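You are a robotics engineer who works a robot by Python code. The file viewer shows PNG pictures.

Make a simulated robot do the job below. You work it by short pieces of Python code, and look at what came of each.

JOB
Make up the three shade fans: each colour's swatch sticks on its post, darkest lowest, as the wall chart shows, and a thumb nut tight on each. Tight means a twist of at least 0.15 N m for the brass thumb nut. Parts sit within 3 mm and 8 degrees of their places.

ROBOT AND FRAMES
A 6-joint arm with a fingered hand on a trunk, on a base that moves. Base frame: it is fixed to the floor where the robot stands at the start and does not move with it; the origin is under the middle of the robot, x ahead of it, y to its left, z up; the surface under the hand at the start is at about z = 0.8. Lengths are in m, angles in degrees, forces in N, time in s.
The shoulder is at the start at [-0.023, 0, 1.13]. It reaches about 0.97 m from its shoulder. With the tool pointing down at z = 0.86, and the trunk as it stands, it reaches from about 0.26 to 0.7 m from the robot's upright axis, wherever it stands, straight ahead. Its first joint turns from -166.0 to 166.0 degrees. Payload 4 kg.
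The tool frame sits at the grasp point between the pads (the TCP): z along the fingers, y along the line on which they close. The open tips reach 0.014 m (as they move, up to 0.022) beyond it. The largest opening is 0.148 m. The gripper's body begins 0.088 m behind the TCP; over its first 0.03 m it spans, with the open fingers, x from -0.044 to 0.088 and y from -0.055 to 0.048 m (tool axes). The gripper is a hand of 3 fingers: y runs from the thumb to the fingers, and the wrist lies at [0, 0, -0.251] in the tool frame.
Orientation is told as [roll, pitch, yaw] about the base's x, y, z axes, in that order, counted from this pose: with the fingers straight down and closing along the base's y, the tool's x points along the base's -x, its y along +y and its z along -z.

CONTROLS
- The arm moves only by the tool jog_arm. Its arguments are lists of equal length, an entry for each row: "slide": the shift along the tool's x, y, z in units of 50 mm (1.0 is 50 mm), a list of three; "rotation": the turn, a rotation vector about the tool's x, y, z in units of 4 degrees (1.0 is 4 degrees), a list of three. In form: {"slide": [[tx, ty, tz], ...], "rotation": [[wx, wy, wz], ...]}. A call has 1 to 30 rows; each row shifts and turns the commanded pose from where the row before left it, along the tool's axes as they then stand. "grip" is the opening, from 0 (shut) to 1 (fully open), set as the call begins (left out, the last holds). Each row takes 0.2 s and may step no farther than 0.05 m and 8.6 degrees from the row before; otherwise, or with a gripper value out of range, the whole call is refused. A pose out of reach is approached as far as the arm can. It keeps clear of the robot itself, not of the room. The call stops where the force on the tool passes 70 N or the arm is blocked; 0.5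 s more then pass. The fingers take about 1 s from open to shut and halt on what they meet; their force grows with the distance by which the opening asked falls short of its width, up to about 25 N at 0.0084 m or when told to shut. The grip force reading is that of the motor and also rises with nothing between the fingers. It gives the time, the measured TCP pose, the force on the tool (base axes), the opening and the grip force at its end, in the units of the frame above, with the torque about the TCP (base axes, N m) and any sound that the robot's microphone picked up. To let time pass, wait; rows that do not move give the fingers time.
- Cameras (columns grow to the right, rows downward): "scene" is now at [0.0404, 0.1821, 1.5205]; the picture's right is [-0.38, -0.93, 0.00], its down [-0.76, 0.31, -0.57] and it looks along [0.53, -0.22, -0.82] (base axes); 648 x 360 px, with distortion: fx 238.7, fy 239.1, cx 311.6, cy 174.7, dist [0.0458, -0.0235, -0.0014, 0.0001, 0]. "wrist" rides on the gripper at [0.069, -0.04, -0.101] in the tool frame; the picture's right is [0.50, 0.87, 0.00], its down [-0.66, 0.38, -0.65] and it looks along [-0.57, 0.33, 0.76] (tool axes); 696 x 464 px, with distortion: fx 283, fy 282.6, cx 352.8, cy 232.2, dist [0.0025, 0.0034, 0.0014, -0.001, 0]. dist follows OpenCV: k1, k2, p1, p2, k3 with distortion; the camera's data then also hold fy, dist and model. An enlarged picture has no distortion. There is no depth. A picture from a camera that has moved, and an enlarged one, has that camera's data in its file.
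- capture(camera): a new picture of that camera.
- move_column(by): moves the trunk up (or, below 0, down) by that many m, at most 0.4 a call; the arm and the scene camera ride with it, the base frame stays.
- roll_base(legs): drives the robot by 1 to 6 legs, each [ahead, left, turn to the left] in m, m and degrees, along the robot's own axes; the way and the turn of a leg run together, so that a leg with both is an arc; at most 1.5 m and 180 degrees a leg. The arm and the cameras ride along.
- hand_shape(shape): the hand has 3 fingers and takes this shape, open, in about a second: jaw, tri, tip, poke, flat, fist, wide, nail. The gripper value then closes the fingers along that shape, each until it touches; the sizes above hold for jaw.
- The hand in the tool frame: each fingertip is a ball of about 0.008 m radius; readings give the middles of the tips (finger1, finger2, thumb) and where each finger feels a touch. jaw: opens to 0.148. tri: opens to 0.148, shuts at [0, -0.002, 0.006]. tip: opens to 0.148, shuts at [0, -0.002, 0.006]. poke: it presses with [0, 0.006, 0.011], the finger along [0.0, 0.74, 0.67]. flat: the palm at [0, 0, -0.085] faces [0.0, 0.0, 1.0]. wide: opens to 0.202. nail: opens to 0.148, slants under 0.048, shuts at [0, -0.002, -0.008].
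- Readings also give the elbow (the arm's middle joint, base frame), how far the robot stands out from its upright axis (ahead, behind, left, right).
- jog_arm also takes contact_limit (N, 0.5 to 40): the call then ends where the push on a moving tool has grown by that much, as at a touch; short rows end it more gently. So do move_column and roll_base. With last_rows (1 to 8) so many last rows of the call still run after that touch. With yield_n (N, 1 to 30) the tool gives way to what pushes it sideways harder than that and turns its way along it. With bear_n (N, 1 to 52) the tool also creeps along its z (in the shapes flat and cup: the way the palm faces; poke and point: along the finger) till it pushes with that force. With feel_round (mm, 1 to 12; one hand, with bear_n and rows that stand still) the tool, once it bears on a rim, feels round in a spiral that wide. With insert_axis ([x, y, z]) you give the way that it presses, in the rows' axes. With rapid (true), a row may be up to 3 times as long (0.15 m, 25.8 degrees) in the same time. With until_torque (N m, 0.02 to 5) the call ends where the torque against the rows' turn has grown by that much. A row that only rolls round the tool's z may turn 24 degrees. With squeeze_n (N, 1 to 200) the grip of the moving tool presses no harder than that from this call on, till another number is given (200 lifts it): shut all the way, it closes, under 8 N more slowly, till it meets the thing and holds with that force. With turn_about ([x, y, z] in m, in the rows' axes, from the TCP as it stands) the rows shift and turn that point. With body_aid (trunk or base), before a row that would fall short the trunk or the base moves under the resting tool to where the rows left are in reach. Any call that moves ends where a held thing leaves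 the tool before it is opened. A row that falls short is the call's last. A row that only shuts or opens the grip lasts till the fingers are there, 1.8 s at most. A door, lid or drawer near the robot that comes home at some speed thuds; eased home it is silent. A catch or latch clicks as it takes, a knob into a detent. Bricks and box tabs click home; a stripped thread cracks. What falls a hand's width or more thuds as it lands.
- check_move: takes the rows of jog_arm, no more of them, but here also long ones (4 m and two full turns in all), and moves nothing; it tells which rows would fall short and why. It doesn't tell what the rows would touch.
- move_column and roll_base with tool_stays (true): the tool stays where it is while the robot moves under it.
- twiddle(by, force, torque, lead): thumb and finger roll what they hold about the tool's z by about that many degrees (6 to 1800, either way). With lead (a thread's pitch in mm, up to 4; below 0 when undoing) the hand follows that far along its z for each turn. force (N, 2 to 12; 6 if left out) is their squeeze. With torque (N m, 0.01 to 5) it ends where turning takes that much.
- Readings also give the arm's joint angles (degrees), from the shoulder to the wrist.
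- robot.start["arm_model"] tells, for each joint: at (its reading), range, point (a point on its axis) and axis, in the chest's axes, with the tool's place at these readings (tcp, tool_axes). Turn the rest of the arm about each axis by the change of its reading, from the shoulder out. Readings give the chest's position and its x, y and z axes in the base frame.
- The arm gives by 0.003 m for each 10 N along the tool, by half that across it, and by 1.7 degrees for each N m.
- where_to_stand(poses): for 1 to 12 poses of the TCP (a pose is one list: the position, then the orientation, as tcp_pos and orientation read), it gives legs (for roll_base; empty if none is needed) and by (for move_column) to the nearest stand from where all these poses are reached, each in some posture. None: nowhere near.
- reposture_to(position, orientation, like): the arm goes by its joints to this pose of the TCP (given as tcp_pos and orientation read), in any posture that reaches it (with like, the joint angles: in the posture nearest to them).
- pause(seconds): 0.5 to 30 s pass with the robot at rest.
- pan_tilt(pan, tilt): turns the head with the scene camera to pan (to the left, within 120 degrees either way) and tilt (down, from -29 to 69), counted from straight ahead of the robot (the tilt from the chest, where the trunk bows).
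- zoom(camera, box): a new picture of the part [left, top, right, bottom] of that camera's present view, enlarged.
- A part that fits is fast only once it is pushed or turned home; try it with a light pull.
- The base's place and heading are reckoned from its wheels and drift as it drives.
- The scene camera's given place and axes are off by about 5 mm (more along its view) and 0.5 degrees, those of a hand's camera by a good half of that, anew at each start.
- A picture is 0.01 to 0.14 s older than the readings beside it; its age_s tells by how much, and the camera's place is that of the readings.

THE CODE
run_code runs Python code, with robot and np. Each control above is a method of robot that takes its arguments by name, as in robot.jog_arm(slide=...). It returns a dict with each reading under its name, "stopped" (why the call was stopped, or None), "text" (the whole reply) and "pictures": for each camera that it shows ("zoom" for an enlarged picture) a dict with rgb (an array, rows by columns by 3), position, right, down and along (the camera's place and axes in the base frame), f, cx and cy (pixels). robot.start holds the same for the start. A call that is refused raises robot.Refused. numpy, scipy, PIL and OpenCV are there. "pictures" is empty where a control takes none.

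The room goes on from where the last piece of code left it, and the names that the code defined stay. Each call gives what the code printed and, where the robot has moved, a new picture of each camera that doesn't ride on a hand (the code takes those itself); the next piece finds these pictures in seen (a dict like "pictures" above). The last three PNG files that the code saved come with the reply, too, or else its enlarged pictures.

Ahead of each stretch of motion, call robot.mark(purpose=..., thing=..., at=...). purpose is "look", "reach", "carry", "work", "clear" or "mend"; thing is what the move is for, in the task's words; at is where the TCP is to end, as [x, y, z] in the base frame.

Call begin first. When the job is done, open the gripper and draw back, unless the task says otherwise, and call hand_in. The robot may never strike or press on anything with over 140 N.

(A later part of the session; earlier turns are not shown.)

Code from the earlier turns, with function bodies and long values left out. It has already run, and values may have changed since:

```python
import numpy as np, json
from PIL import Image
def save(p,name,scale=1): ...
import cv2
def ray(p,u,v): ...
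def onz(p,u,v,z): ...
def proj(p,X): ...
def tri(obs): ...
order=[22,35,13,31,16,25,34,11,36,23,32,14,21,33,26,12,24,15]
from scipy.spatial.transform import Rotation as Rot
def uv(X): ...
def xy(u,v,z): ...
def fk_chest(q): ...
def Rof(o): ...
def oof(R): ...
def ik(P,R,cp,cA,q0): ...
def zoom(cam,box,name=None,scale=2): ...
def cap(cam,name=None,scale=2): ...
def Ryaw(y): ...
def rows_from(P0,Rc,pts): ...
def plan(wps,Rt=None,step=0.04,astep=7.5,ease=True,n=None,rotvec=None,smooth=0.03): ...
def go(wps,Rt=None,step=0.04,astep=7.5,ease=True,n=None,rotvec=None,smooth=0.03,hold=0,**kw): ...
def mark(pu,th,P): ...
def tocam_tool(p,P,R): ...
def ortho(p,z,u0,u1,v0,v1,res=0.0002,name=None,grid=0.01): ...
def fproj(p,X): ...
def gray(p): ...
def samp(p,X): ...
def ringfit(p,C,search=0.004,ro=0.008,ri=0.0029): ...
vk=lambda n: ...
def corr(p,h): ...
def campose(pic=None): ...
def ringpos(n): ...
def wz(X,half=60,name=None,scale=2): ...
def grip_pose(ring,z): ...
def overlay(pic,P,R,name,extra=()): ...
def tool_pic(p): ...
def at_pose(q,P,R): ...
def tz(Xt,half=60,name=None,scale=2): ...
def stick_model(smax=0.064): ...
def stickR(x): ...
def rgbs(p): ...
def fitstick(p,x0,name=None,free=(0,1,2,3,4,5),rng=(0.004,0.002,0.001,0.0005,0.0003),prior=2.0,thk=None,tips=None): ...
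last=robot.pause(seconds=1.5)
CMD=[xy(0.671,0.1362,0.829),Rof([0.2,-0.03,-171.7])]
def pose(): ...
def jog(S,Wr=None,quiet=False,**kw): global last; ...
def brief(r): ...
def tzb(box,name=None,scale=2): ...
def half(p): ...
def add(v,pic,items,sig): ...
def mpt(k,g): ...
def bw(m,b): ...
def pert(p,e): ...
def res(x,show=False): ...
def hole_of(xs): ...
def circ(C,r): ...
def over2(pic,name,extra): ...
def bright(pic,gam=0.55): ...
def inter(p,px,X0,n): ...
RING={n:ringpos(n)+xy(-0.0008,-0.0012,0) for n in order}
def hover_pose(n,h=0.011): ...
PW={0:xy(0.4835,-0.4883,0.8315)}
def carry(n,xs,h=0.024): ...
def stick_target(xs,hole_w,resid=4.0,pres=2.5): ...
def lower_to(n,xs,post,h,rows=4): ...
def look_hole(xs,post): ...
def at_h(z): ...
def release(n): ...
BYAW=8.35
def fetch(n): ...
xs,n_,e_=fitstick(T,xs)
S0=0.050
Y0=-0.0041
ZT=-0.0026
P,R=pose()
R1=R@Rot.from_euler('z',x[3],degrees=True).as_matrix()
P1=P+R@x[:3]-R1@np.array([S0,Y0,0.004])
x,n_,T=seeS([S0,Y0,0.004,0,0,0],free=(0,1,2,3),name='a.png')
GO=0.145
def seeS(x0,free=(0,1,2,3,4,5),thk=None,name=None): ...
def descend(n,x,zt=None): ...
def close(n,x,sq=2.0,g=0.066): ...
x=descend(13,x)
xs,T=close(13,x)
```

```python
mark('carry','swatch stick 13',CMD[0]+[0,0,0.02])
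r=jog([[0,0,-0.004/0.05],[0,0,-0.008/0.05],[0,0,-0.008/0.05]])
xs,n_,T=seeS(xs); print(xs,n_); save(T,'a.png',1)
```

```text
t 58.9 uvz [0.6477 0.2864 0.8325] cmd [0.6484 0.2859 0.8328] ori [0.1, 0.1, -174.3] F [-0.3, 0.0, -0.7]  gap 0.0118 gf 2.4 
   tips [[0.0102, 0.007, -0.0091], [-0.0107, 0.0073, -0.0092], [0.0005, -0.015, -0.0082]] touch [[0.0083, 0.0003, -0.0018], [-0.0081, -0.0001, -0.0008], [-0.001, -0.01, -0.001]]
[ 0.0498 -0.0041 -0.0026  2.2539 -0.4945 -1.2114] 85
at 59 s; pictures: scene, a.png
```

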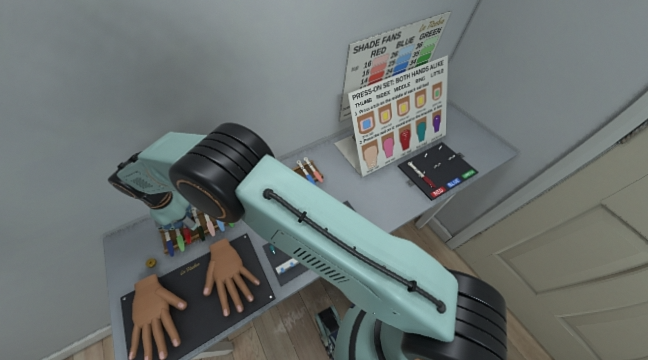

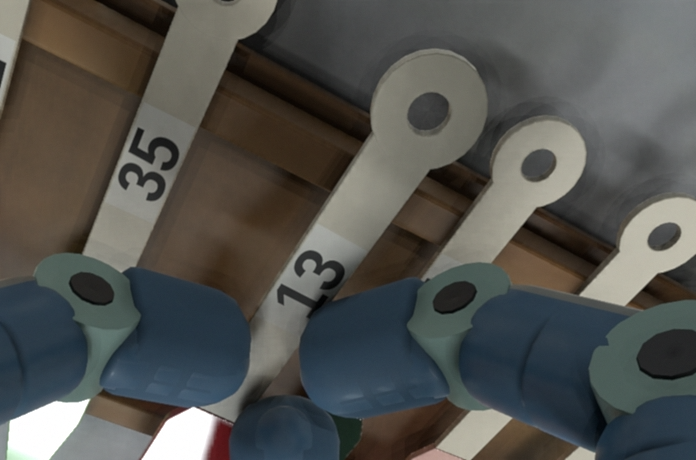

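```python
def seeS(x0,free=(0,1,2,3,4,5),thk=None,name=None,T=None):
    if T is None: T=tz([0.028,-0.003,0.0],135)
    best=None
    for rng in ((0.0008,0.0005,0.0003,0.0003),(0.002,0.001,0.0005,0.0003),(0.004,0.002,0.001,0.0005,0.0003)):
        x,n_,e_=fitstick(T,x0,free=free,thk=thk,rng=rng)
        if best is None or n_>best[1]: best=(x,n_)
    x,n_,e_=fitstick(T,best[0],name,free=free,thk=thk,rng=(0.0005,0.0003,0.0003))
    return x,n_,T
xs,n_,T=seeS([0.0499,-0.0042,-0.0026,-0.2,0,0],T=T); print(xs,n_)
PITCH=-4.0
def stick_target(xs,hole_w,resid=4.0):
    rr=np.clip(xs[5],-resid,resid)
    Rs=Ryaw(BYAW-180)@Rot.from_euler('zyx',[0,PITCH,rr],degrees=True).as_matrix()
    Rt=Rs@stickR(xs).T
    return hole_w-Rt@hole_of(xs),Rt
def look_hole(xs,post,name='a.png'):
    xs,n_,T=seeS(xs); P,R=pose()
    print('held',xs,n_,'hole-post',uv(P+R@hole_of(xs)-post),'world',oof(R@stickR(xs)))
    Tf=tz(hole_of(xs)+[0,0,0.005],58)
    pic=at_pose(bright(Tf,0.6),P,R)
    im=np.ascontiguousarray(pic['rgb']).copy()
    im=cv2.resize(im,None,fx=2,fy=2,interpolation=cv2.INTER_CUBIC)
    for X in (circ(post,0.0015),):
        q=(fproj(pic,X)+0.5)*2-0.5
        cv2.polylines(im,[np.round(q*16).astype(np.int32)],False,(0,255,0),1,cv2.LINE_AA,4)
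    Image.fromarray(im[100:800,350:1050]).save(name)
    print('green circle at',((fproj(pic,post)+0.5)*2-0.5-[350,100]).round())
    return xs,Tf
def carry(n,xs,h=0.004):
    k=n//10-1
    P,R=pose(); a=uv(P)
    Pt,Rt=stick_target(xs,PW[k]+[0,0,h]); b=uv(Pt)
    wps=[xy(a[0],a[1],0.865)]
    if a[1]>0.0: wps.append(xy(0.61,-0.04 if a[1]<0.2 else 0.03,0.875))
    wps+=[xy(0.465,-0.28,0.872),xy(b[0],b[1]+0.002,b[2]+0.028),Pt]
    mark('carry','swatch stick %d'%n,Pt)
    S,Wr=plan(wps[:-1]+[Pt+[0,0,0.004]],Rt,step=0.04,smooth=0.05)
    S2,W2_=rows_from(Pt+[0,0,0.004],Rt,[(Pt,Rt)])
    jog(S+S2,Wr+W2_)
    return look_hole(xs,PW[k])
xs,Tf=carry(13,xs,0.005)
```

```text
[ 0.0498 -0.0041 -0.0025  0.105  -0.5657 -1.6619] 95
t 64.2 uvz [ 0.4337 -0.4926  0.8373] cmd [ 0.4339 -0.4924  0.8384] ori [0.0, -3.3, -171.7] F [-0.3, -0.3, 0.0]  gap 0.0118 gf 2.3 
   tips [[0.0098, 0.0069, -0.0082], [-0.0107, 0.0073, -0.0092], [-0.0006, -0.0149, -0.0081]] touch [[0.0073, 0.0009, -0.001], [-0.0081, 0.0009, -0.0012], [-0.0003, -0.0089, -0.0005]]
held [ 0.0502 -0.0041 -0.0028 -0.1667  0.0909 -2.3769] 99 hole-post [0.0004 0.     0.0053] world [   2.3626   -3.3519 -171.474 ]
green circle at [346. 367.]
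at 64 s; pictures: scene, a.png
```

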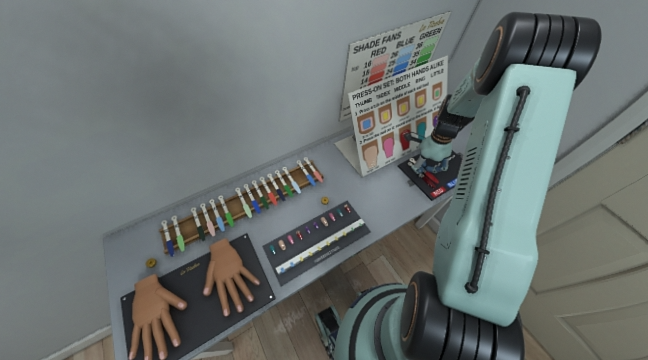

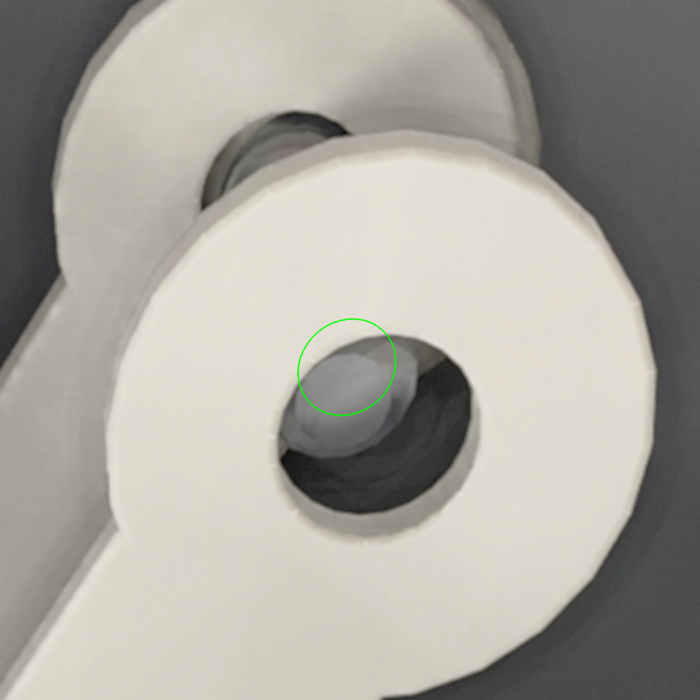

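```python
def post_from(Tf,px,k,dz=0.0):
    P,R=pose()
    return onz(at_pose(Tf,P,R),(px[0]+350+0.5)/2-0.5,(px[1]+100+0.5)/2-0.5,PW[k][2]+dz)
for dz in (0,0.001): print(dz,uv(post_from(Tf,(342,402),0,dz)-PW[0]))
def insert(n,xs,post,h=-0.0065):
    P,R=pose()
    Pt,Rt=stick_target(xs,post+[0,0,h])
    if np.degrees(np.linalg.norm(Rot.from_matrix(R.T@Rt).as_rotvec()))<1.2:
        Rt=R; Pt=post+[0,0,h]-R@hole_of(xs)
    mark('carry','swatch stick %d'%n,Pt)
    d=Pt-P; lat=d.copy(); lat[2]=0
    S,Wr=rows_from(P,R,[(P+lat+[0,0,d[2]*f],Rt) for f in (0.08,0.28,0.5,0.75,1.0)])
    jog(S,Wr)
    x0=xs.copy()
    xs,n_,T=seeS(xs); P,R=pose()
    off=uv(P+R@hole_of(xs)-post)
    print('in',xs,n_,'hole-post',off,'world',oof(R@stickR(xs)))
    ok=n_>55 and off[2]<-0.0035 and np.hypot(off[0],off[1])<0.0018 and abs((oof(R@stickR(xs))[2]-BYAW+360)%360-180)<2.5
    return ok,xs,T
post=post_from(Tf,(342,402),0,0.0005)
ok,xs,T=insert(13,xs,post); print(ok)
xs,Tf=look_hole(xs,post)
A3=zoom('scene',[400,145,455,190],'c.png',1)
```

```text
0 [-0.0009 -0.0006  0.    ]
0.001 [-0.0007 -0.0002  0.001 ]
t 65.5 uvz [ 0.4321 -0.4927  0.8259] cmd [ 0.4326 -0.4928  0.8271] ori [0.0, -3.3, -171.7] F [0.7, 0.2, 0.6]  gap 0.0118 gf 1.6 
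   tips [[0.0098, 0.0069, -0.0082], [-0.0107, 0.0073, -0.0092], [-0.0006, -0.0149, -0.0081]] touch [[0.0077, 0.0017, -0.0006], [-0.0072, 0.0009, -0.0008], [-0.0002, -0.0089, -0.0009]]
in [ 0.0502 -0.0041 -0.0028 -0.1865  0.0756 -2.5869] 87 hole-post [-0.     -0.     -0.0065] world [   2.5714   -3.3687 -171.4546]
True
held [ 0.0502 -0.0041 -0.0027 -0.1813  0.0661 -2.5697] 86 hole-post [-0.     -0.     -0.0066] world [   2.5545   -3.3779 -171.4602]
green circle at [399. 523.]
at 66 s; pictures: scene, a.png, c.png
```

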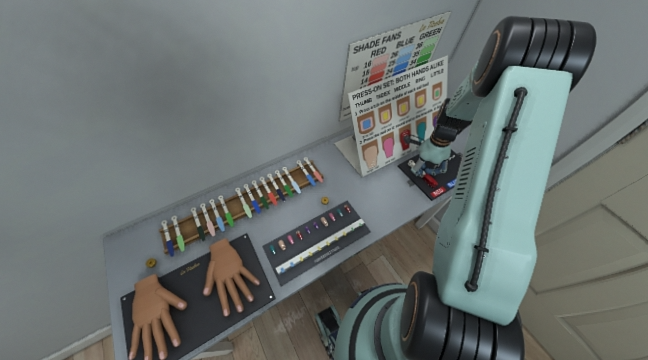

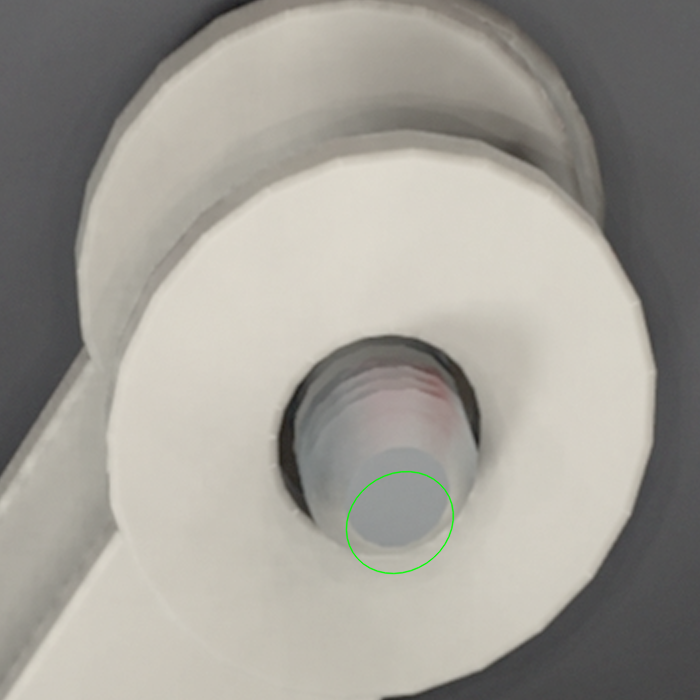

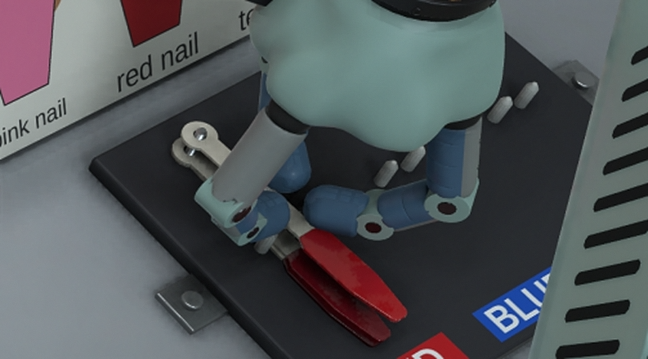

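```python
def release(n):
    mark('clear','swatch stick %d'%n,CMD[0])
    jog([[0,0,0]],grip=GO,quiet=True)
    T=tz([0.022,-0.002,0.008],150); save(bright(T,0.75),'b.png',1)
    P,R=pose(); k=n//10-1; cnt=n%10
    g=R.T@(PW[k]-[0,0,0.0189-0.002*(cnt-1)]-P)
    Rl=Rot.from_matrix(R.T@Ryaw(BYAW-180)).as_euler('zyx',degrees=True)
    x,n_,T=seeS([*g,*Rl],thk=0,T=T)
    o=oof(R@stickR(x)); off=uv(R@(x[:3]-g))
    print('lying: off',off,'ori',o,n_)
    return n_>70 and np.abs(off).max()<0.003 and abs(o[1])<1.5 and abs(o[0])<4 and abs((o[2]-BYAW+360)%360-180)<2.5
print(release(13))
A3=zoom('scene',[400,145,455,190],'c.png',1)
```

```text
lying: off [-0.0009 -0.      0.0003] ori [  -0.2701   -0.2631 -171.5093] 103
True
at 67 s; pictures: scene, b.png, c.png
```

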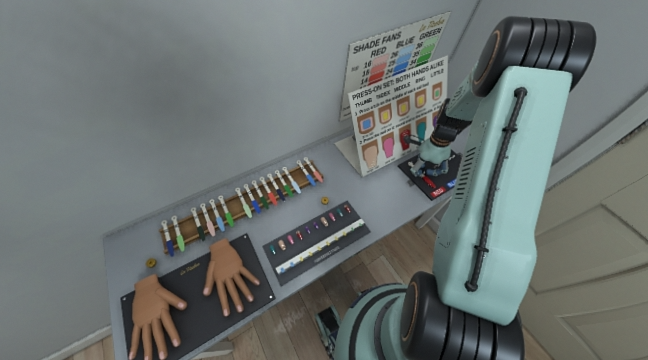

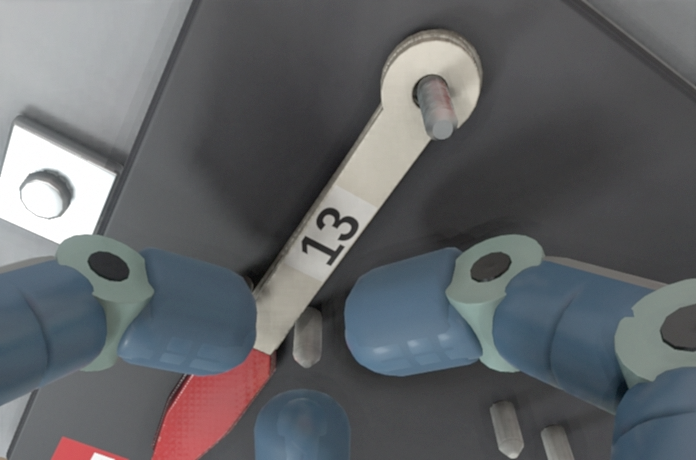

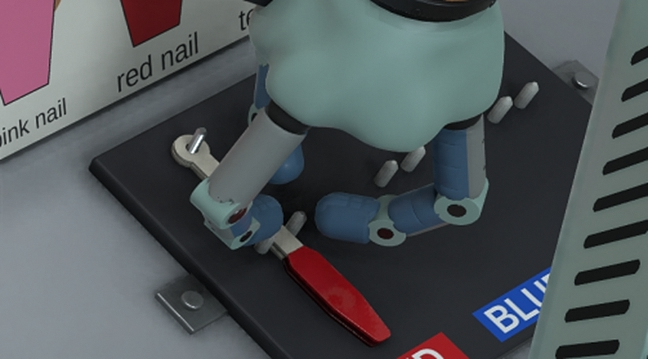

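```python
PW[0]=xy(0.4830,-0.4881,0.8318)
for k in (1,2): PW[k]=PW[0]+0.075*k*np.array([np.sin(np.radians(8.2)),-np.cos(np.radians(8.2)),0])
RG=Ryaw(-171.7)
for n in order:
    v=uv(RING[n])[1]
    RING[n]=RING[n]+xy(np.interp(v,[-0.1,0.29],[-0.0010,0.0005]),np.interp(v,[-0.1,0.29],[-0.0005,-0.0012]),np.interp(v,[-0.1,0.29],[-0.0005,-0.002]))
def hover_pose(n,h=0.007):
    P=RING[n]-RG@np.array([S0,Y0,0]); P[2]=RING[n][2]+h; return P
def fetch(n):
    P,R=pose(); a=uv(P); Ph=hover_pose(n); b=uv(Ph)
    wps=[xy(a[0],a[1],0.862),xy(0.465,-0.29,0.870)]
    if b[1]>0.0: wps.append(xy(0.605,-0.03 if b[1]<0.2 else 0.04,0.875))
    wps+=[xy(b[0]-0.001,b[1]-0.002,0.856),Ph]
    mark('reach','swatch stick %d'%n,Ph)
    go(wps,RG,step=0.048,smooth=0.05,grip=GO,quiet=True)
    x,n_,T=seeS([S0,Y0,0.007,0,0,0],free=(0,1,2,3)); save(T,'c.png',0.6)
    print('stick',n,x,n_,last['stopped'])
    assert n_>90 and abs(x[0]-S0)<0.005 and abs(x[1]-Y0)<0.005 and abs(x[2]-0.007)<0.003 and abs(x[3])<5
    return x
def carry(n,xs,h=0.004):
    k=n//10-1
    P,R=pose(); a=uv(P)
    Pt,Rt=stick_target(xs,PW[k]+[0,0,h]); b=uv(Pt)
    wps=[xy(a[0],a[1],0.865)]
    if a[1]>0.0: wps.append(xy(0.61,-0.04 if a[1]<0.2 else 0.03,0.875))
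    wps+=[xy(0.465,-0.28,0.872),xy(b[0],b[1]+0.002,b[2]+0.028),Pt+[0,0,0.004]]
    mark('carry','swatch stick %d'%n,Pt)
    S0_,W0_=rows_from(P,R,[(P+[0,0,0.004],R)])
    CMD[0]=P+[0,0,0.004]
    S,Wr=plan(wps,Rt,step=0.043,smooth=0.05)
    CMD[0]=P
    S2,W2_=rows_from(Pt+[0,0,0.004],Rt,[(Pt,Rt)])
    S=S0_+S+S2; Wr=W0_+Wr+W2_
    assert len(S)<=30,len(S)
    jog(S,Wr)
    return look_hole(xs,PW[k])
def bring(n):
    x=fetch(n); x=descend(n,x)
    assert abs(x[2]-ZT)<0.0012 and abs(x[1]-Y0)<0.0016 and abs(x[0]-S0)<0.0016
    xs,T=close(n,x)
    assert last['gripper_force']>1.2 and 'touch' in last and all(t is not None for t in last['touch']) and abs(xs[5])<6
    return carry(n,xs)
xs,Tf=bring(14)
```

```text
stick 14 [ 0.0497 -0.0042  0.0074  0.0324  0.      0.    ] 117 None
t 70.9 uvz [0.6451 0.0152 0.8154] cmd [0.6453 0.0145 0.813 ] ori [-0.4, 0.0, -171.9] F [0.9, -0.3, 0.5]  gap 0.0207 gf 0.0 
down [ 0.0507 -0.0042 -0.0019 -0.024   0.      0.    ] 122
t 72.1 uvz [0.6446 0.0141 0.8137] cmd [0.6453 0.0145 0.8122] ori [-0.4, 0.0, -171.9] F [0.3, -0.1, 0.2] [-0.12, -0.24, 0.18] gap 0.0131 gf 1.6 
   tips [[0.0114, 0.0073, -0.0088], [-0.011, 0.0065, -0.0089], [0.0006, -0.0146, -0.0093]] touch [[0.0114, 0.0006, -0.0032], [-0.0107, 0.0012, -0.0028], [-0.0006, -0.0084, -0.0017]]
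closed [ 0.0513 -0.0033 -0.0038 -0.1695 -0.0415 -3.8438] 99
t 76.3 uvz [ 0.4312 -0.4906  0.8364] cmd [ 0.4317 -0.4913  0.8366] ori [-0.1, -3.8, -172.0] F [0.6, -0.4, -0.5]  gap 0.0127 gf 1.7 
   tips [[0.0109, 0.0067, -0.0085], [-0.011, 0.0065, -0.0089], [0.0006, -0.0146, -0.0093]] touch [[0.0109, 0.0019, -0.0027], [-0.0103, 0.0009, -0.0028], [-0.001, -0.0086, -0.002]]
held [ 0.0515 -0.0034 -0.0041 -0.2219  0.2181 -4.7021] 94 hole-post [0.0003 0.0001 0.0042] world [   4.7075   -3.7391 -171.8456]
green circle at [361. 378.]
at 76 s; pictures: scene, c.png, a.png
```

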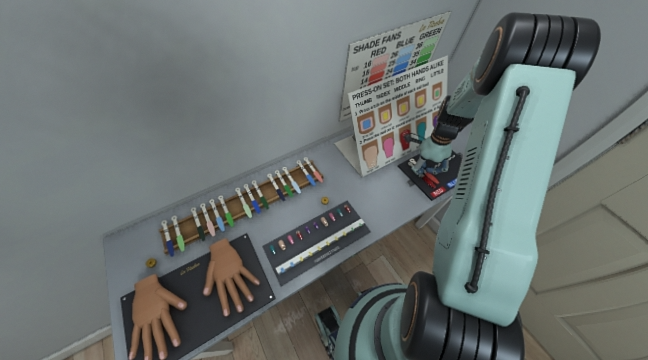

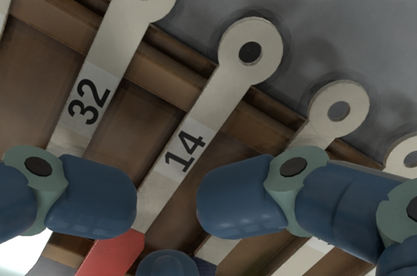

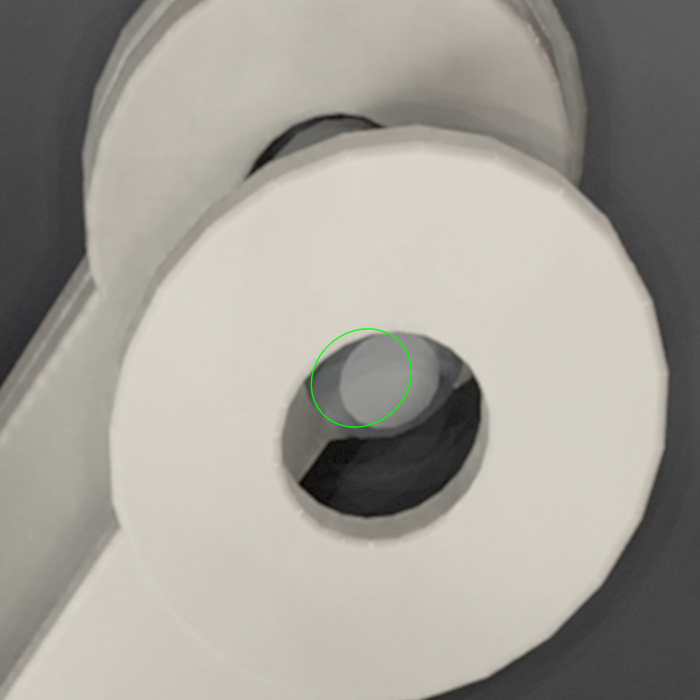

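```python
def place(n,xs,Tf,px,gain=0.75):
    k=n//10-1
    d=post_from(Tf,px,k)-PW[k]; print('post off',uv(d))
    post=PW[k]+gain*d
    ok,xs,T=insert(n,xs,post)
    if not ok:
        look_hole(xs,post); raise RuntimeError('not threaded')
    if not release(n): raise RuntimeError('not lying right')
_brief=brief
def brief(r):
    print('t',r['time'],'cmd',uv(CMD[0]),'err',(uv(r['tcp_pos'])-uv(CMD[0]))*1000,'Fz',r.get('mean force',r['force'])[2],'gap',r['finger_gap'],'gf',r['gripper_force'],'touch',[t is not None for t in r.get('touch',[])],'STOP '+r['stopped'] if r['stopped'] else '')
place(14,xs,Tf,(389,380))
xs,Tf=bring(15)
```

```text
post off [ 0.0004 -0.0008  0.    ]
t 77.6 cmd [ 0.4317 -0.492   0.8259] err [-1.0049  0.1311 -0.8825] Fz -0.1 gap 0.0124 gf 1.9 touch [True, True, True] 
in [ 0.051  -0.0033 -0.0051  0.1858  1.3829 -8.8984] 80 hole-post [-0.0005 -0.0001 -0.0054] world [   8.9153   -2.5432 -172.0544]
lying: off [-0.0005 -0.0015  0.0005] ori [  -0.3712   -0.0771 -172.1367] 111
stick 15 [ 0.0501 -0.0035  0.0074 -0.0134  0.      0.    ] 114 None
t 82.2 cmd [ 0.6468 -0.166   0.8134] err [-1.3014  1.2379  0.897 ] Fz 0.6 gap 0.0209 gf 0.1 touch [] 
down [ 0.05   -0.0038 -0.0023 -0.0866  0.      0.    ] 116
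t 83.4 cmd [ 0.6468 -0.166   0.8134] err [-1.3014  1.2379  0.997 ] Fz 0.11 gap 0.0124 gf 2.2 touch [True, True, True] 
closed [ 0.0498 -0.0043 -0.0027 -0.5162 -0.1232 -1.6807] 104
t 86.9 cmd [ 0.4332 -0.4922  0.8376] err [-1.9683  0.2037 -1.2629] Fz -0.8 gap 0.0123 gf 1.9 touch [True, True, True] 
held [ 0.0499 -0.0041 -0.0031 -0.2841  0.3543 -2.0175] 95 hole-post [ 0.0001 -0.0002  0.0044] world [   2.0391   -3.5158 -171.9838]
green circle at [356. 367.]
at 87 s; pictures: scene, b.png, c.png, a.png
```

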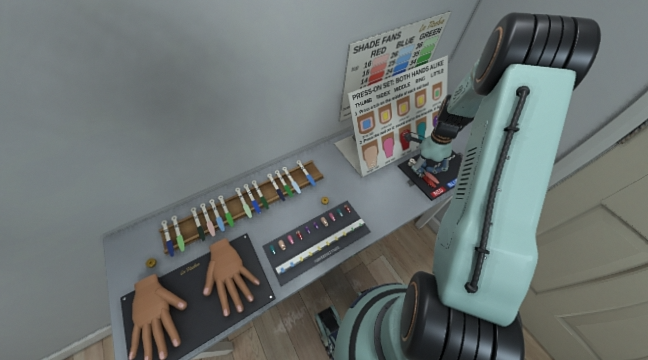

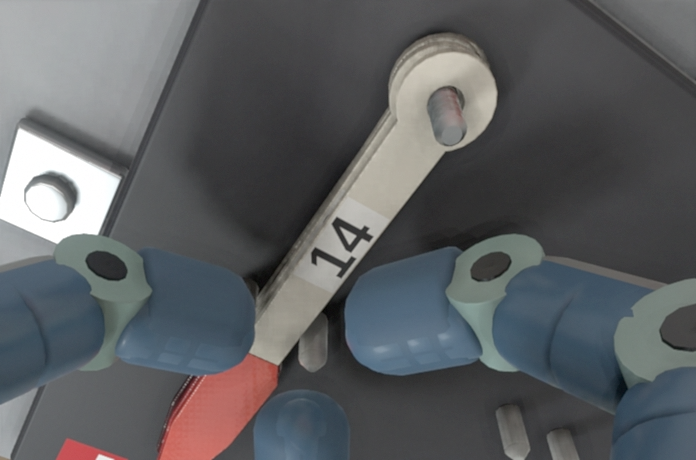

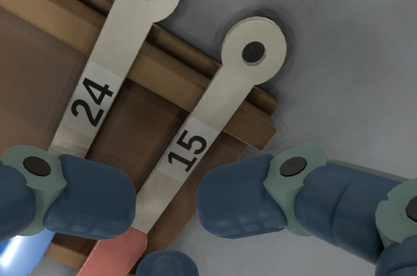

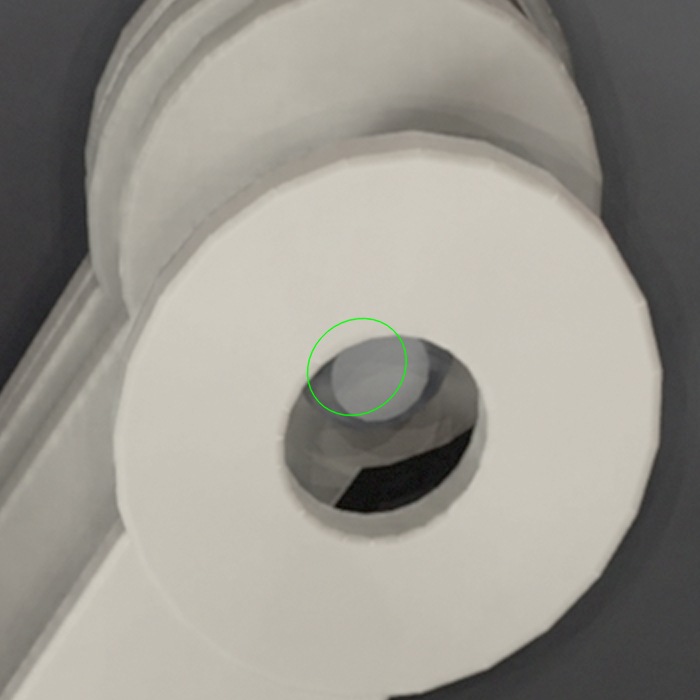

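```python
place(15,xs,Tf,(380,373),gain=1.0)
PW[0]=PW[0]+xy(0,-0.0006,0)
xs,Tf=bring(16)
```

```text
post off [ 0.0002 -0.0007  0.    ]
t 88.1 cmd [ 0.4333 -0.4928  0.8267] err [ 0.2451  0.592  -1.499 ] Fz -0.1 gap 0.0123 gf 2.0 touch [True, True, True] 
in [ 0.0491 -0.0039 -0.0078  0.2345  5.7546 -1.6083] 92 hole-post [-0.0004 -0.0002 -0.0017] world [   1.6375    1.8992 -172.3502]
held [ 0.0491 -0.0041 -0.0084 -0.1007  6.4729 -1.2137] 88 hole-post [-0.0002  0.     -0.0011] world [   1.2565    2.6094 -172.0388]
green circle at [392. 442.]
Traceback (most recent call last):
  File "code64", line 2, in <module>
    place(15,xs,Tf,(380,373),gain=1.0)
    ~~~~~^^^^^^^^^^^^^^^^^^^^^^^^^^^^^
  File "code63", line 8, in place
    look_hole(xs,post); raise RuntimeError('not threaded')
                        ^^^^^^^^^^^^^^^^^^^^^^^^^^^^^^^^^^
RuntimeError: not threaded
at 88 s; pictures: scene, a.png
```

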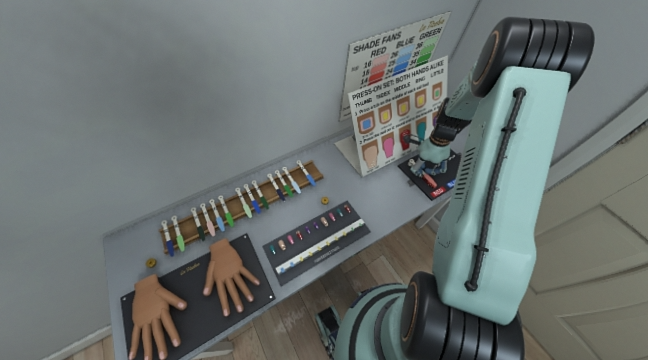

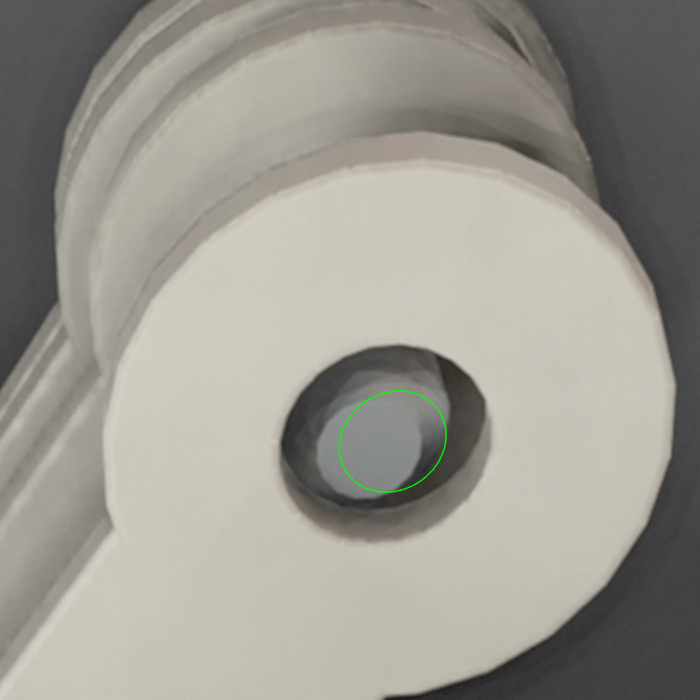

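```python
xs=np.array([0.0491,-0.0041,-0.0082,-0.1,6.3,-1.3])
P,R=pose(); hw=P+R@hole_of(xs)
tgt=hw+xy(-0.0007,0.0001,0)
Pt,Rt=stick_target(xs,tgt+[0,0,-0.005])
mark('mend','swatch stick 15',Pt)
pts=[]
for f in (0,0.25,0.5,0.75,1):
    Rf=R@Rot.from_rotvec(Rot.from_matrix(R.T@Rt).as_rotvec()*f).as_matrix()
    pts.append((tgt+[0,0,-0.005*f]-Rf@hole_of(xs),Rf))
jog(*rows_from(P,R,pts))
xs,Tf=look_hole(xs,xy(*uv(tgt)[:2],PW[0][2]))
```

```text
t 89.4 cmd [ 0.4325 -0.4929  0.8273] err [ 0.5427  0.1066 -0.9798] Fz 0.2 gap 0.0123 gf 2.5 touch [True, True, True] 
held [ 0.0491 -0.0043 -0.0091 -0.2557  7.1982 -1.4605] 84 hole-post [ 0.0002  0.0002 -0.0055] world [   1.4532   -3.1058 -171.5444]
green circle at [388. 543.]
at 89 s; pictures: scene, a.png
```

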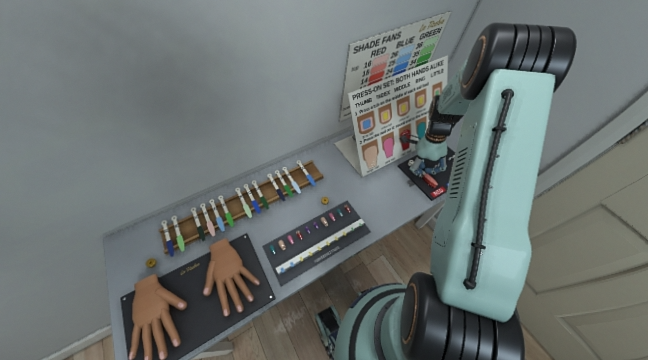

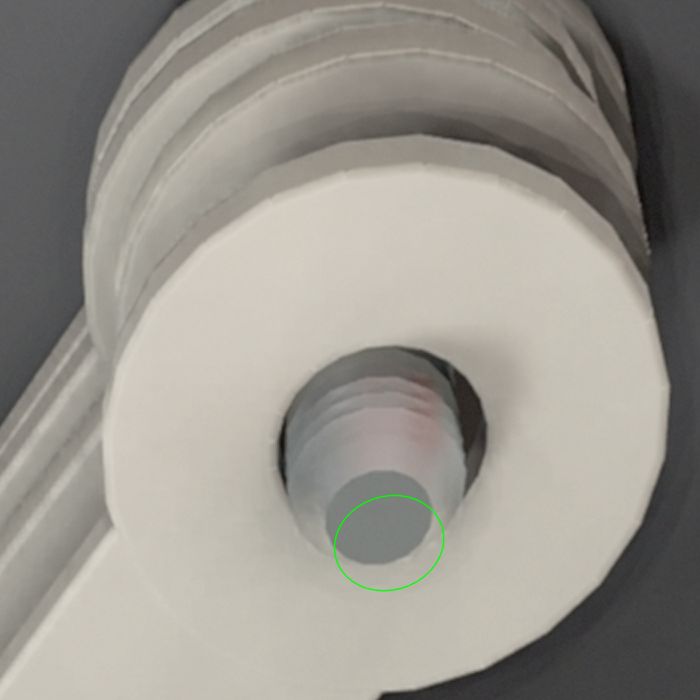

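```python
assert release(15)
PW[0]=xy(0.4827,-0.4889,0.8310)
for k in (1,2): PW[k]=PW[0]+0.075*k*np.array([np.sin(np.radians(8.2)),-np.cos(np.radians(8.2)),0])
def carry(n,xs,h=0.003):
    k=n//10-1
    P,R=pose(); a=uv(P)
    Pt,Rt=stick_target(xs,PW[k]+[0,0,h]); b=uv(Pt)
    wps=[xy(a[0],a[1],0.865)]
    if a[1]>0.0: wps.append(xy(0.61,-0.04 if a[1]<0.2 else 0.03,0.875))
    wps+=[xy(0.465,-0.28,0.872),xy(b[0],b[1]+0.002,b[2]+0.028),Pt+[0,0,0.006]]
    mark('carry','swatch stick %d'%n,Pt)
    S0_,W0_=rows_from(P,R,[(P+[0,0,0.004],R)])
    CMD[0]=P+[0,0,0.004]
    S,Wr=plan(wps,Rt,step=0.047,smooth=0.05)
    CMD[0]=P
    S2,W2_=rows_from(Pt+[0,0,0.006],Rt,[(Pt+[0,0,0.002],Rt),(Pt,Rt)])
    S=S0_+S+S2; Wr=W0_+Wr+W2_
    assert len(S)<=30,len(S)
    jog(S,Wr)
    return look_hole(xs,PW[k])
xs,Tf=bring(16)
```

```text
lying: off [-0.0005  0.0003  0.0006] ori [  -0.4998   -0.2662 -171.1334] 105
stick 16 [ 0.0509 -0.0047  0.0069 -0.0331  0.      0.    ] 117 None
t 95.3 cmd [0.6456 0.2246 0.8126] err [-1.3697  1.8157  0.6681] Fz 0.8 gap 0.0202 gf 0.1 touch [] 
down [ 0.0506 -0.0038 -0.0024 -0.0365  0.      0.    ] 113
t 96.7 cmd [0.6456 0.2246 0.8126] err [-1.2707  1.8019  0.9681] Fz 0.27 gap 0.0135 gf 1.7 touch [True, True, True] 
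closed [ 0.0506 -0.0039 -0.002   0.2081 -0.8345 -0.3193] 103
t 101.6 cmd [ 0.4322 -0.4933  0.8359] err [ 0.0711 -0.0619 -1.1256] Fz 0.0 gap 0.0118 gf 2.1 touch [True, True, True] 
held [ 0.0508 -0.0041 -0.0018 -0.044  -0.3623 -0.3324] 94 hole-post [0.0003 0.0002 0.0029] world [   0.3158   -3.5291 -171.4173]
green circle at [371. 393.]
at 102 s; pictures: scene, b.png, c.png, a.png
```

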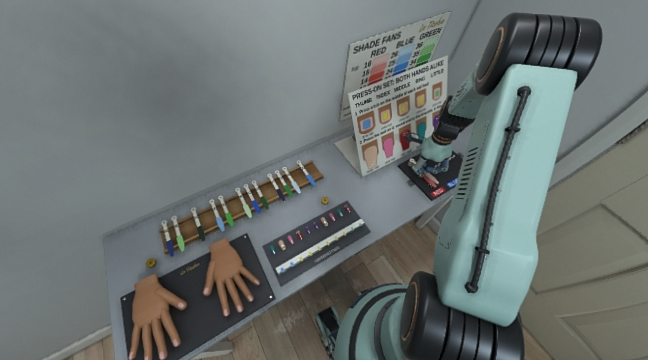

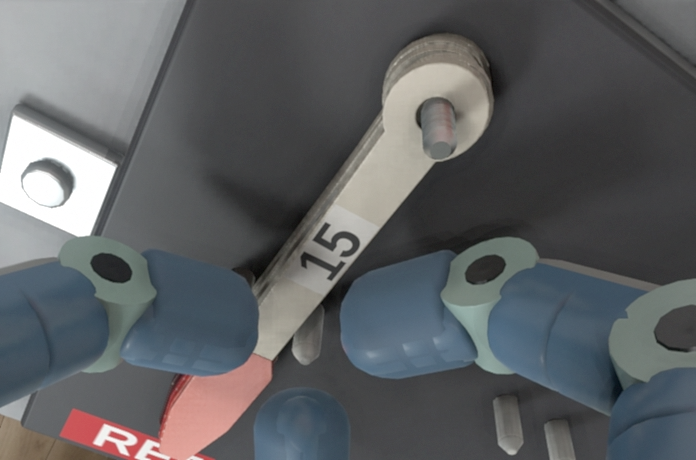

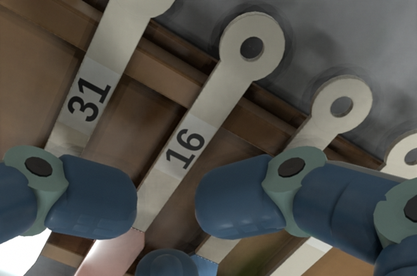

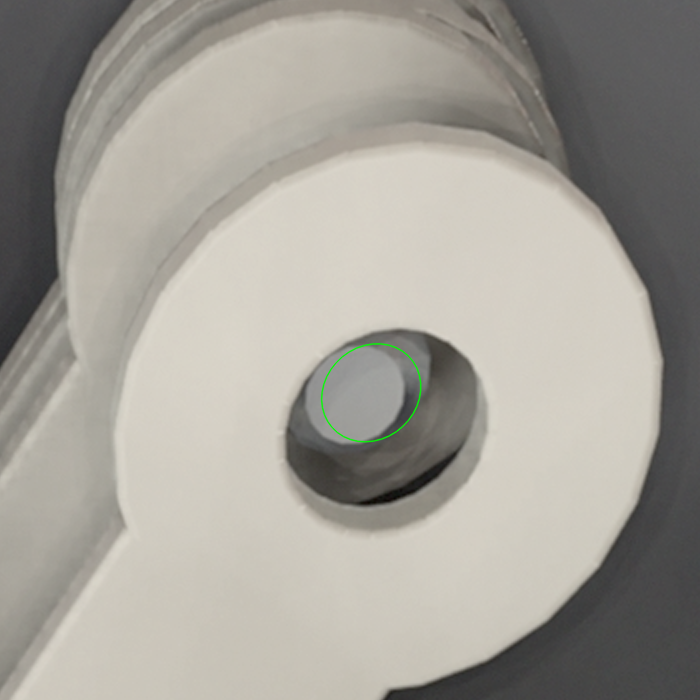

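```python
def place(n,xs,Tf,px,gain=0.8):
    k=n//10-1
    d=post_from(Tf,px,k)-PW[k]; print('post off',uv(d))
    post=PW[k]+gain*d
    ok,xs,T=insert(n,xs,post,h=-0.006)
    globals()['xs']=xs; globals()['post']=post
    if not ok:
        globals()['xs'],globals()['Tf']=look_hole(xs,post); raise RuntimeError('not threaded')
    if not release(n): raise RuntimeError('not lying right')
place(16,xs,Tf,(355,395))
def bring(n,h=0.003):
    x=fetch(n); x=descend(n,x)
    assert abs(x[2]-ZT)<0.0012 and abs(x[1]-Y0)<0.0016 and abs(x[0]-S0)<0.0016
    xs,T=close(n,x)
    assert last['gripper_force']>1.2 and 'touch' in last and all(t is not None for t in last['touch']) and abs(xs[5])<6
    return carry(n,xs,h)
xs,Tf=bring(21,0.0045)
```

```text
post off [-0.0003  0.0004  0.    ]
t 102.9 cmd [ 0.4317 -0.4933  0.8271] err [-0.4337 -0.8878 -1.169 ] Fz -0.6 gap 0.0118 gf 1.8 touch [True, True, True] 
in [ 0.0509 -0.0043 -0.0024 -0.3896  0.5038  1.1293] 85 hole-post [ 0.0001  0.0002 -0.0055] world [  -1.1609   -2.655  -171.0794]
lying: off [-0.0001  0.0005  0.0014] ori [  -0.6275   -0.0929 -170.9434] 112
stick 21 [ 0.0509 -0.0045  0.0073  0.0734  0.      0.    ] 117 None
t 108.2 cmd [ 0.6466 -0.0151  0.8132] err [-0.2692  1.3264  1.8398] Fz -0.9 gap 0.0206 gf 0.1 touch [] 
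down [ 0.0491 -0.0036 -0.0021  0.0081  0.      0.    ] 118
t 109.6 cmd [ 0.6466 -0.0151  0.8126] err [-1.1303  0.9411  0.8571] Fz 0.73 gap 0.0126 gf 1.6 touch [True, True, True] 
closed [ 0.0494 -0.0033 -0.0027  0.1071 -0.3233  0.5279] 102
t 113.8 cmd [ 0.4337 -0.5678  0.837 ] err [-0.301  -0.3009 -0.7355] Fz -0.2 gap 0.0125 gf 2.1 touch [True, True, True] 
held [ 0.0497 -0.0042 -0.0027 -0.2133 -0.0468 -7.4589] 105 hole-post [0.0003 0.0007 0.0045] world [   7.4369   -3.7496 -171.3029]
green circle at [372. 387.]
at 114 s; pictures: scene, b.png, c.png, a.png
```

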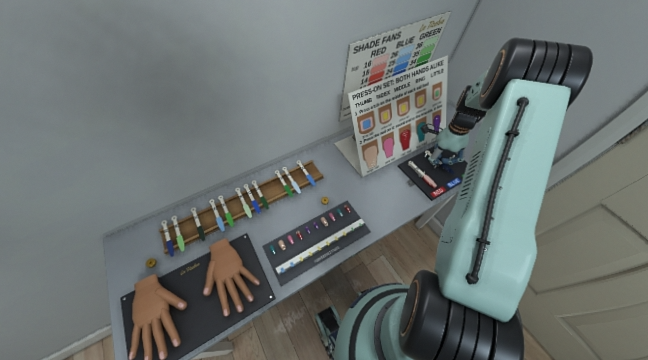

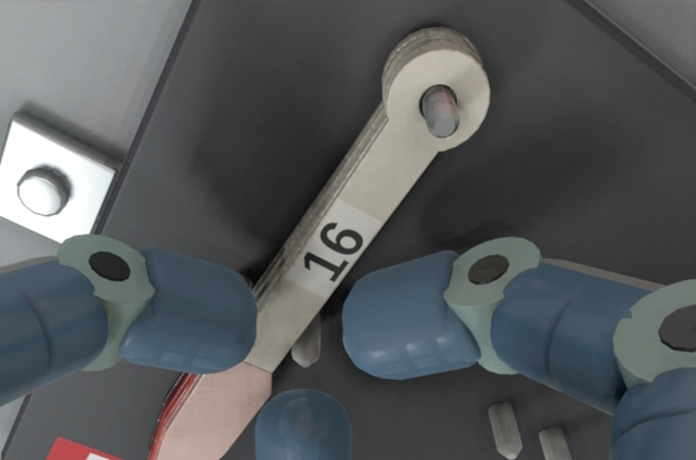

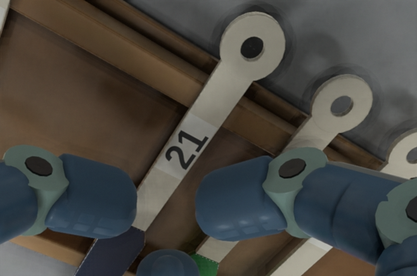

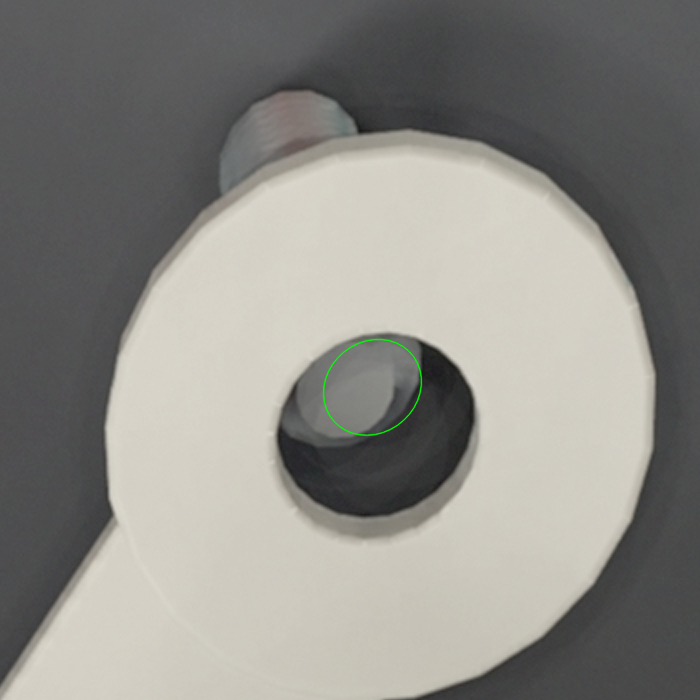

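```python
def lower(n,xs,Tf,px,h=0.0017,resid=1.5):
    k=n//10-1
    d=post_from(Tf,px,k)-PW[k]; print('post off',uv(d))
    post=PW[k]+d
    Pt,Rt=stick_target(xs,post+[0,0,h],resid)
    mark('carry','swatch stick %d'%n,Pt)
    P,R=pose(); hw=P+R@hole_of(xs); pts=[]
    for f,g in ((0.6,0.2),(1,0.55),(1,1)):
        Rf=R@Rot.from_rotvec(Rot.from_matrix(R.T@Rt).as_rotvec()*f).as_matrix()
        q=hw+(post-hw)*f; q[2]=hw[2]+(post[2]+h-hw[2])*g
        pts.append((q-Rf@hole_of(xs),Rf))
    jog(*rows_from(P,R,pts))
    return look_hole(xs,post)
xs,Tf=lower(21,xs,Tf,(345,386))
```

```text
post off [-0.0004  0.0007  0.    ]
t 114.9 cmd [ 0.433  -0.5672  0.8341] err [ 1.2413  0.3234 -0.6896] Fz -0.6 gap 0.0125 gf 2.5 touch [True, True, True] 
held [ 0.0497 -0.0042 -0.0027 -0.1947 -0.0935 -7.5303] 107 hole-post [-0.     -0.      0.0017] world [   1.5763   -4.045  -171.7748]
green circle at [374. 407.]
at 115 s; pictures: scene, a.png
```

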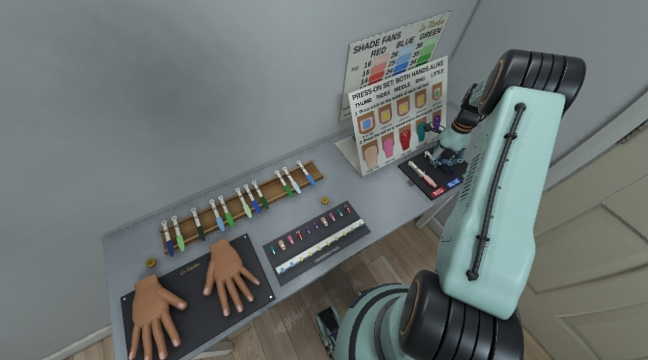

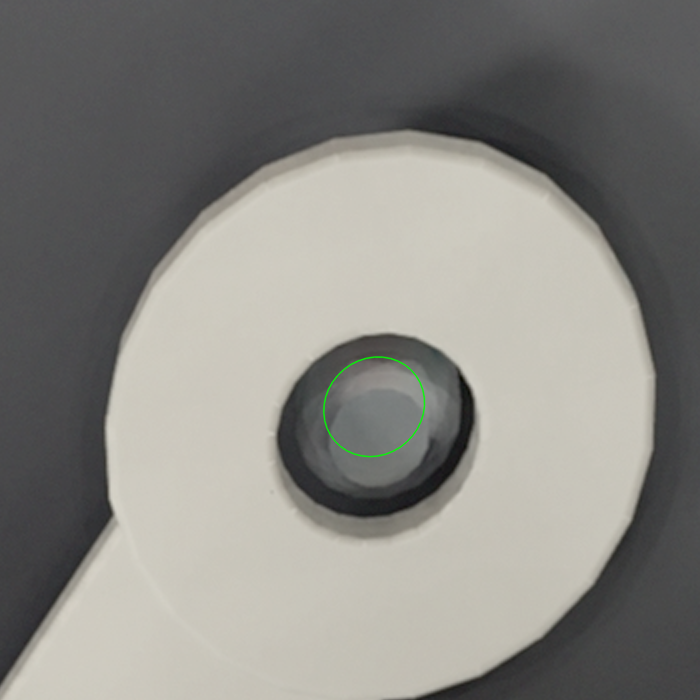

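```python
def insert(n,xs,post,h=-0.006):
    P,R=pose()
    Pt,Rt=stick_target(xs,post+[0,0,h],resid=6)
    o=oof(R@stickR(xs))
    if abs(o[0])<6.5 and abs(o[1]-PITCH)<1.8 and abs((o[2]-BYAW+360)%360-180)<1.2:
        Rt=R; Pt=post+[0,0,h]-R@hole_of(xs)
    mark('carry','swatch stick %d'%n,Pt)
    d=Pt-P; lat=d.copy(); lat[2]=0
    S,Wr=rows_from(P,R,[(P+lat+[0,0,d[2]*f],Rt) for f in (0.05,0.22,0.45,0.72,1.0)])
    jog(S,Wr)
    xs,n_,T=seeS(xs); P,R=pose()
    off=uv(P+R@hole_of(xs)-post)
    print('in',xs,n_,'hole-post',off,'world',oof(R@stickR(xs)))
    ok=n_>55 and off[2]<-0.0033 and np.hypot(off[0],off[1])<0.0018 and abs((oof(R@stickR(xs))[2]-BYAW+360)%360-180)<2.5
    return ok,xs,T
place(21,xs,Tf,(379,437),gain=1.0)
PW[1]=PW[1]+xy(-0.0006,0.0004,0); PW[2]=PW[2]+xy(-0.0008,0.0006,0)
xs,Tf=bring(22)
```

```text
post off [-0.001  0.     0.   ]
t 116.2 cmd [ 0.4323 -0.5679  0.8264] err [ 1.0203  0.0041 -1.736 ] Fz 0.1 gap 0.0125 gf 1.9 touch [True, True, True] 
in [ 0.0497 -0.0042 -0.0026 -0.1952 -0.1476 -8.2274] 97 hole-post [-0.     -0.     -0.0061] world [   2.2734   -4.1014 -171.7777]
lying: off [-0.0006  0.0004  0.0021] ori [  -0.0874   -0.1243 -171.1442] 115
stick 22 [ 0.0508 -0.005   0.0084  0.0557  0.      0.    ] 119 None
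t 123.2 cmd [0.6448 0.3449 0.8109] err [-0.777   0.606   2.9543] Fz 0.2 gap 0.0194 gf 0.0 touch [] 
down [ 0.0505 -0.0038 -0.0022  0.0323  0.      0.    ] 115
t 124.4 cmd [0.6448 0.3449 0.8109] err [-0.777   0.606   2.9543] Fz 0.22 gap 0.0128 gf 1.8 touch [True, True, True] 
closed [ 0.0503 -0.0039 -0.0023 -0.0779 -0.8176 -1.3813] 100
t 130.1 cmd [ 0.4323 -0.5676  0.8355] err [-0.4785  0.0098 -2.64  ] Fz -0.4 gap 0.0129 gf 2.0 touch [True, True, True] 
held [ 0.0508 -0.0038 -0.0033 -0.1832  0.5843 -2.5522] 100 hole-post [ 0.0006 -0.0001  0.0039] world [   2.5501   -2.6039 -171.5955]
green circle at [342. 381.]
at 130 s; pictures: scene, b.png, c.png, a.png
```

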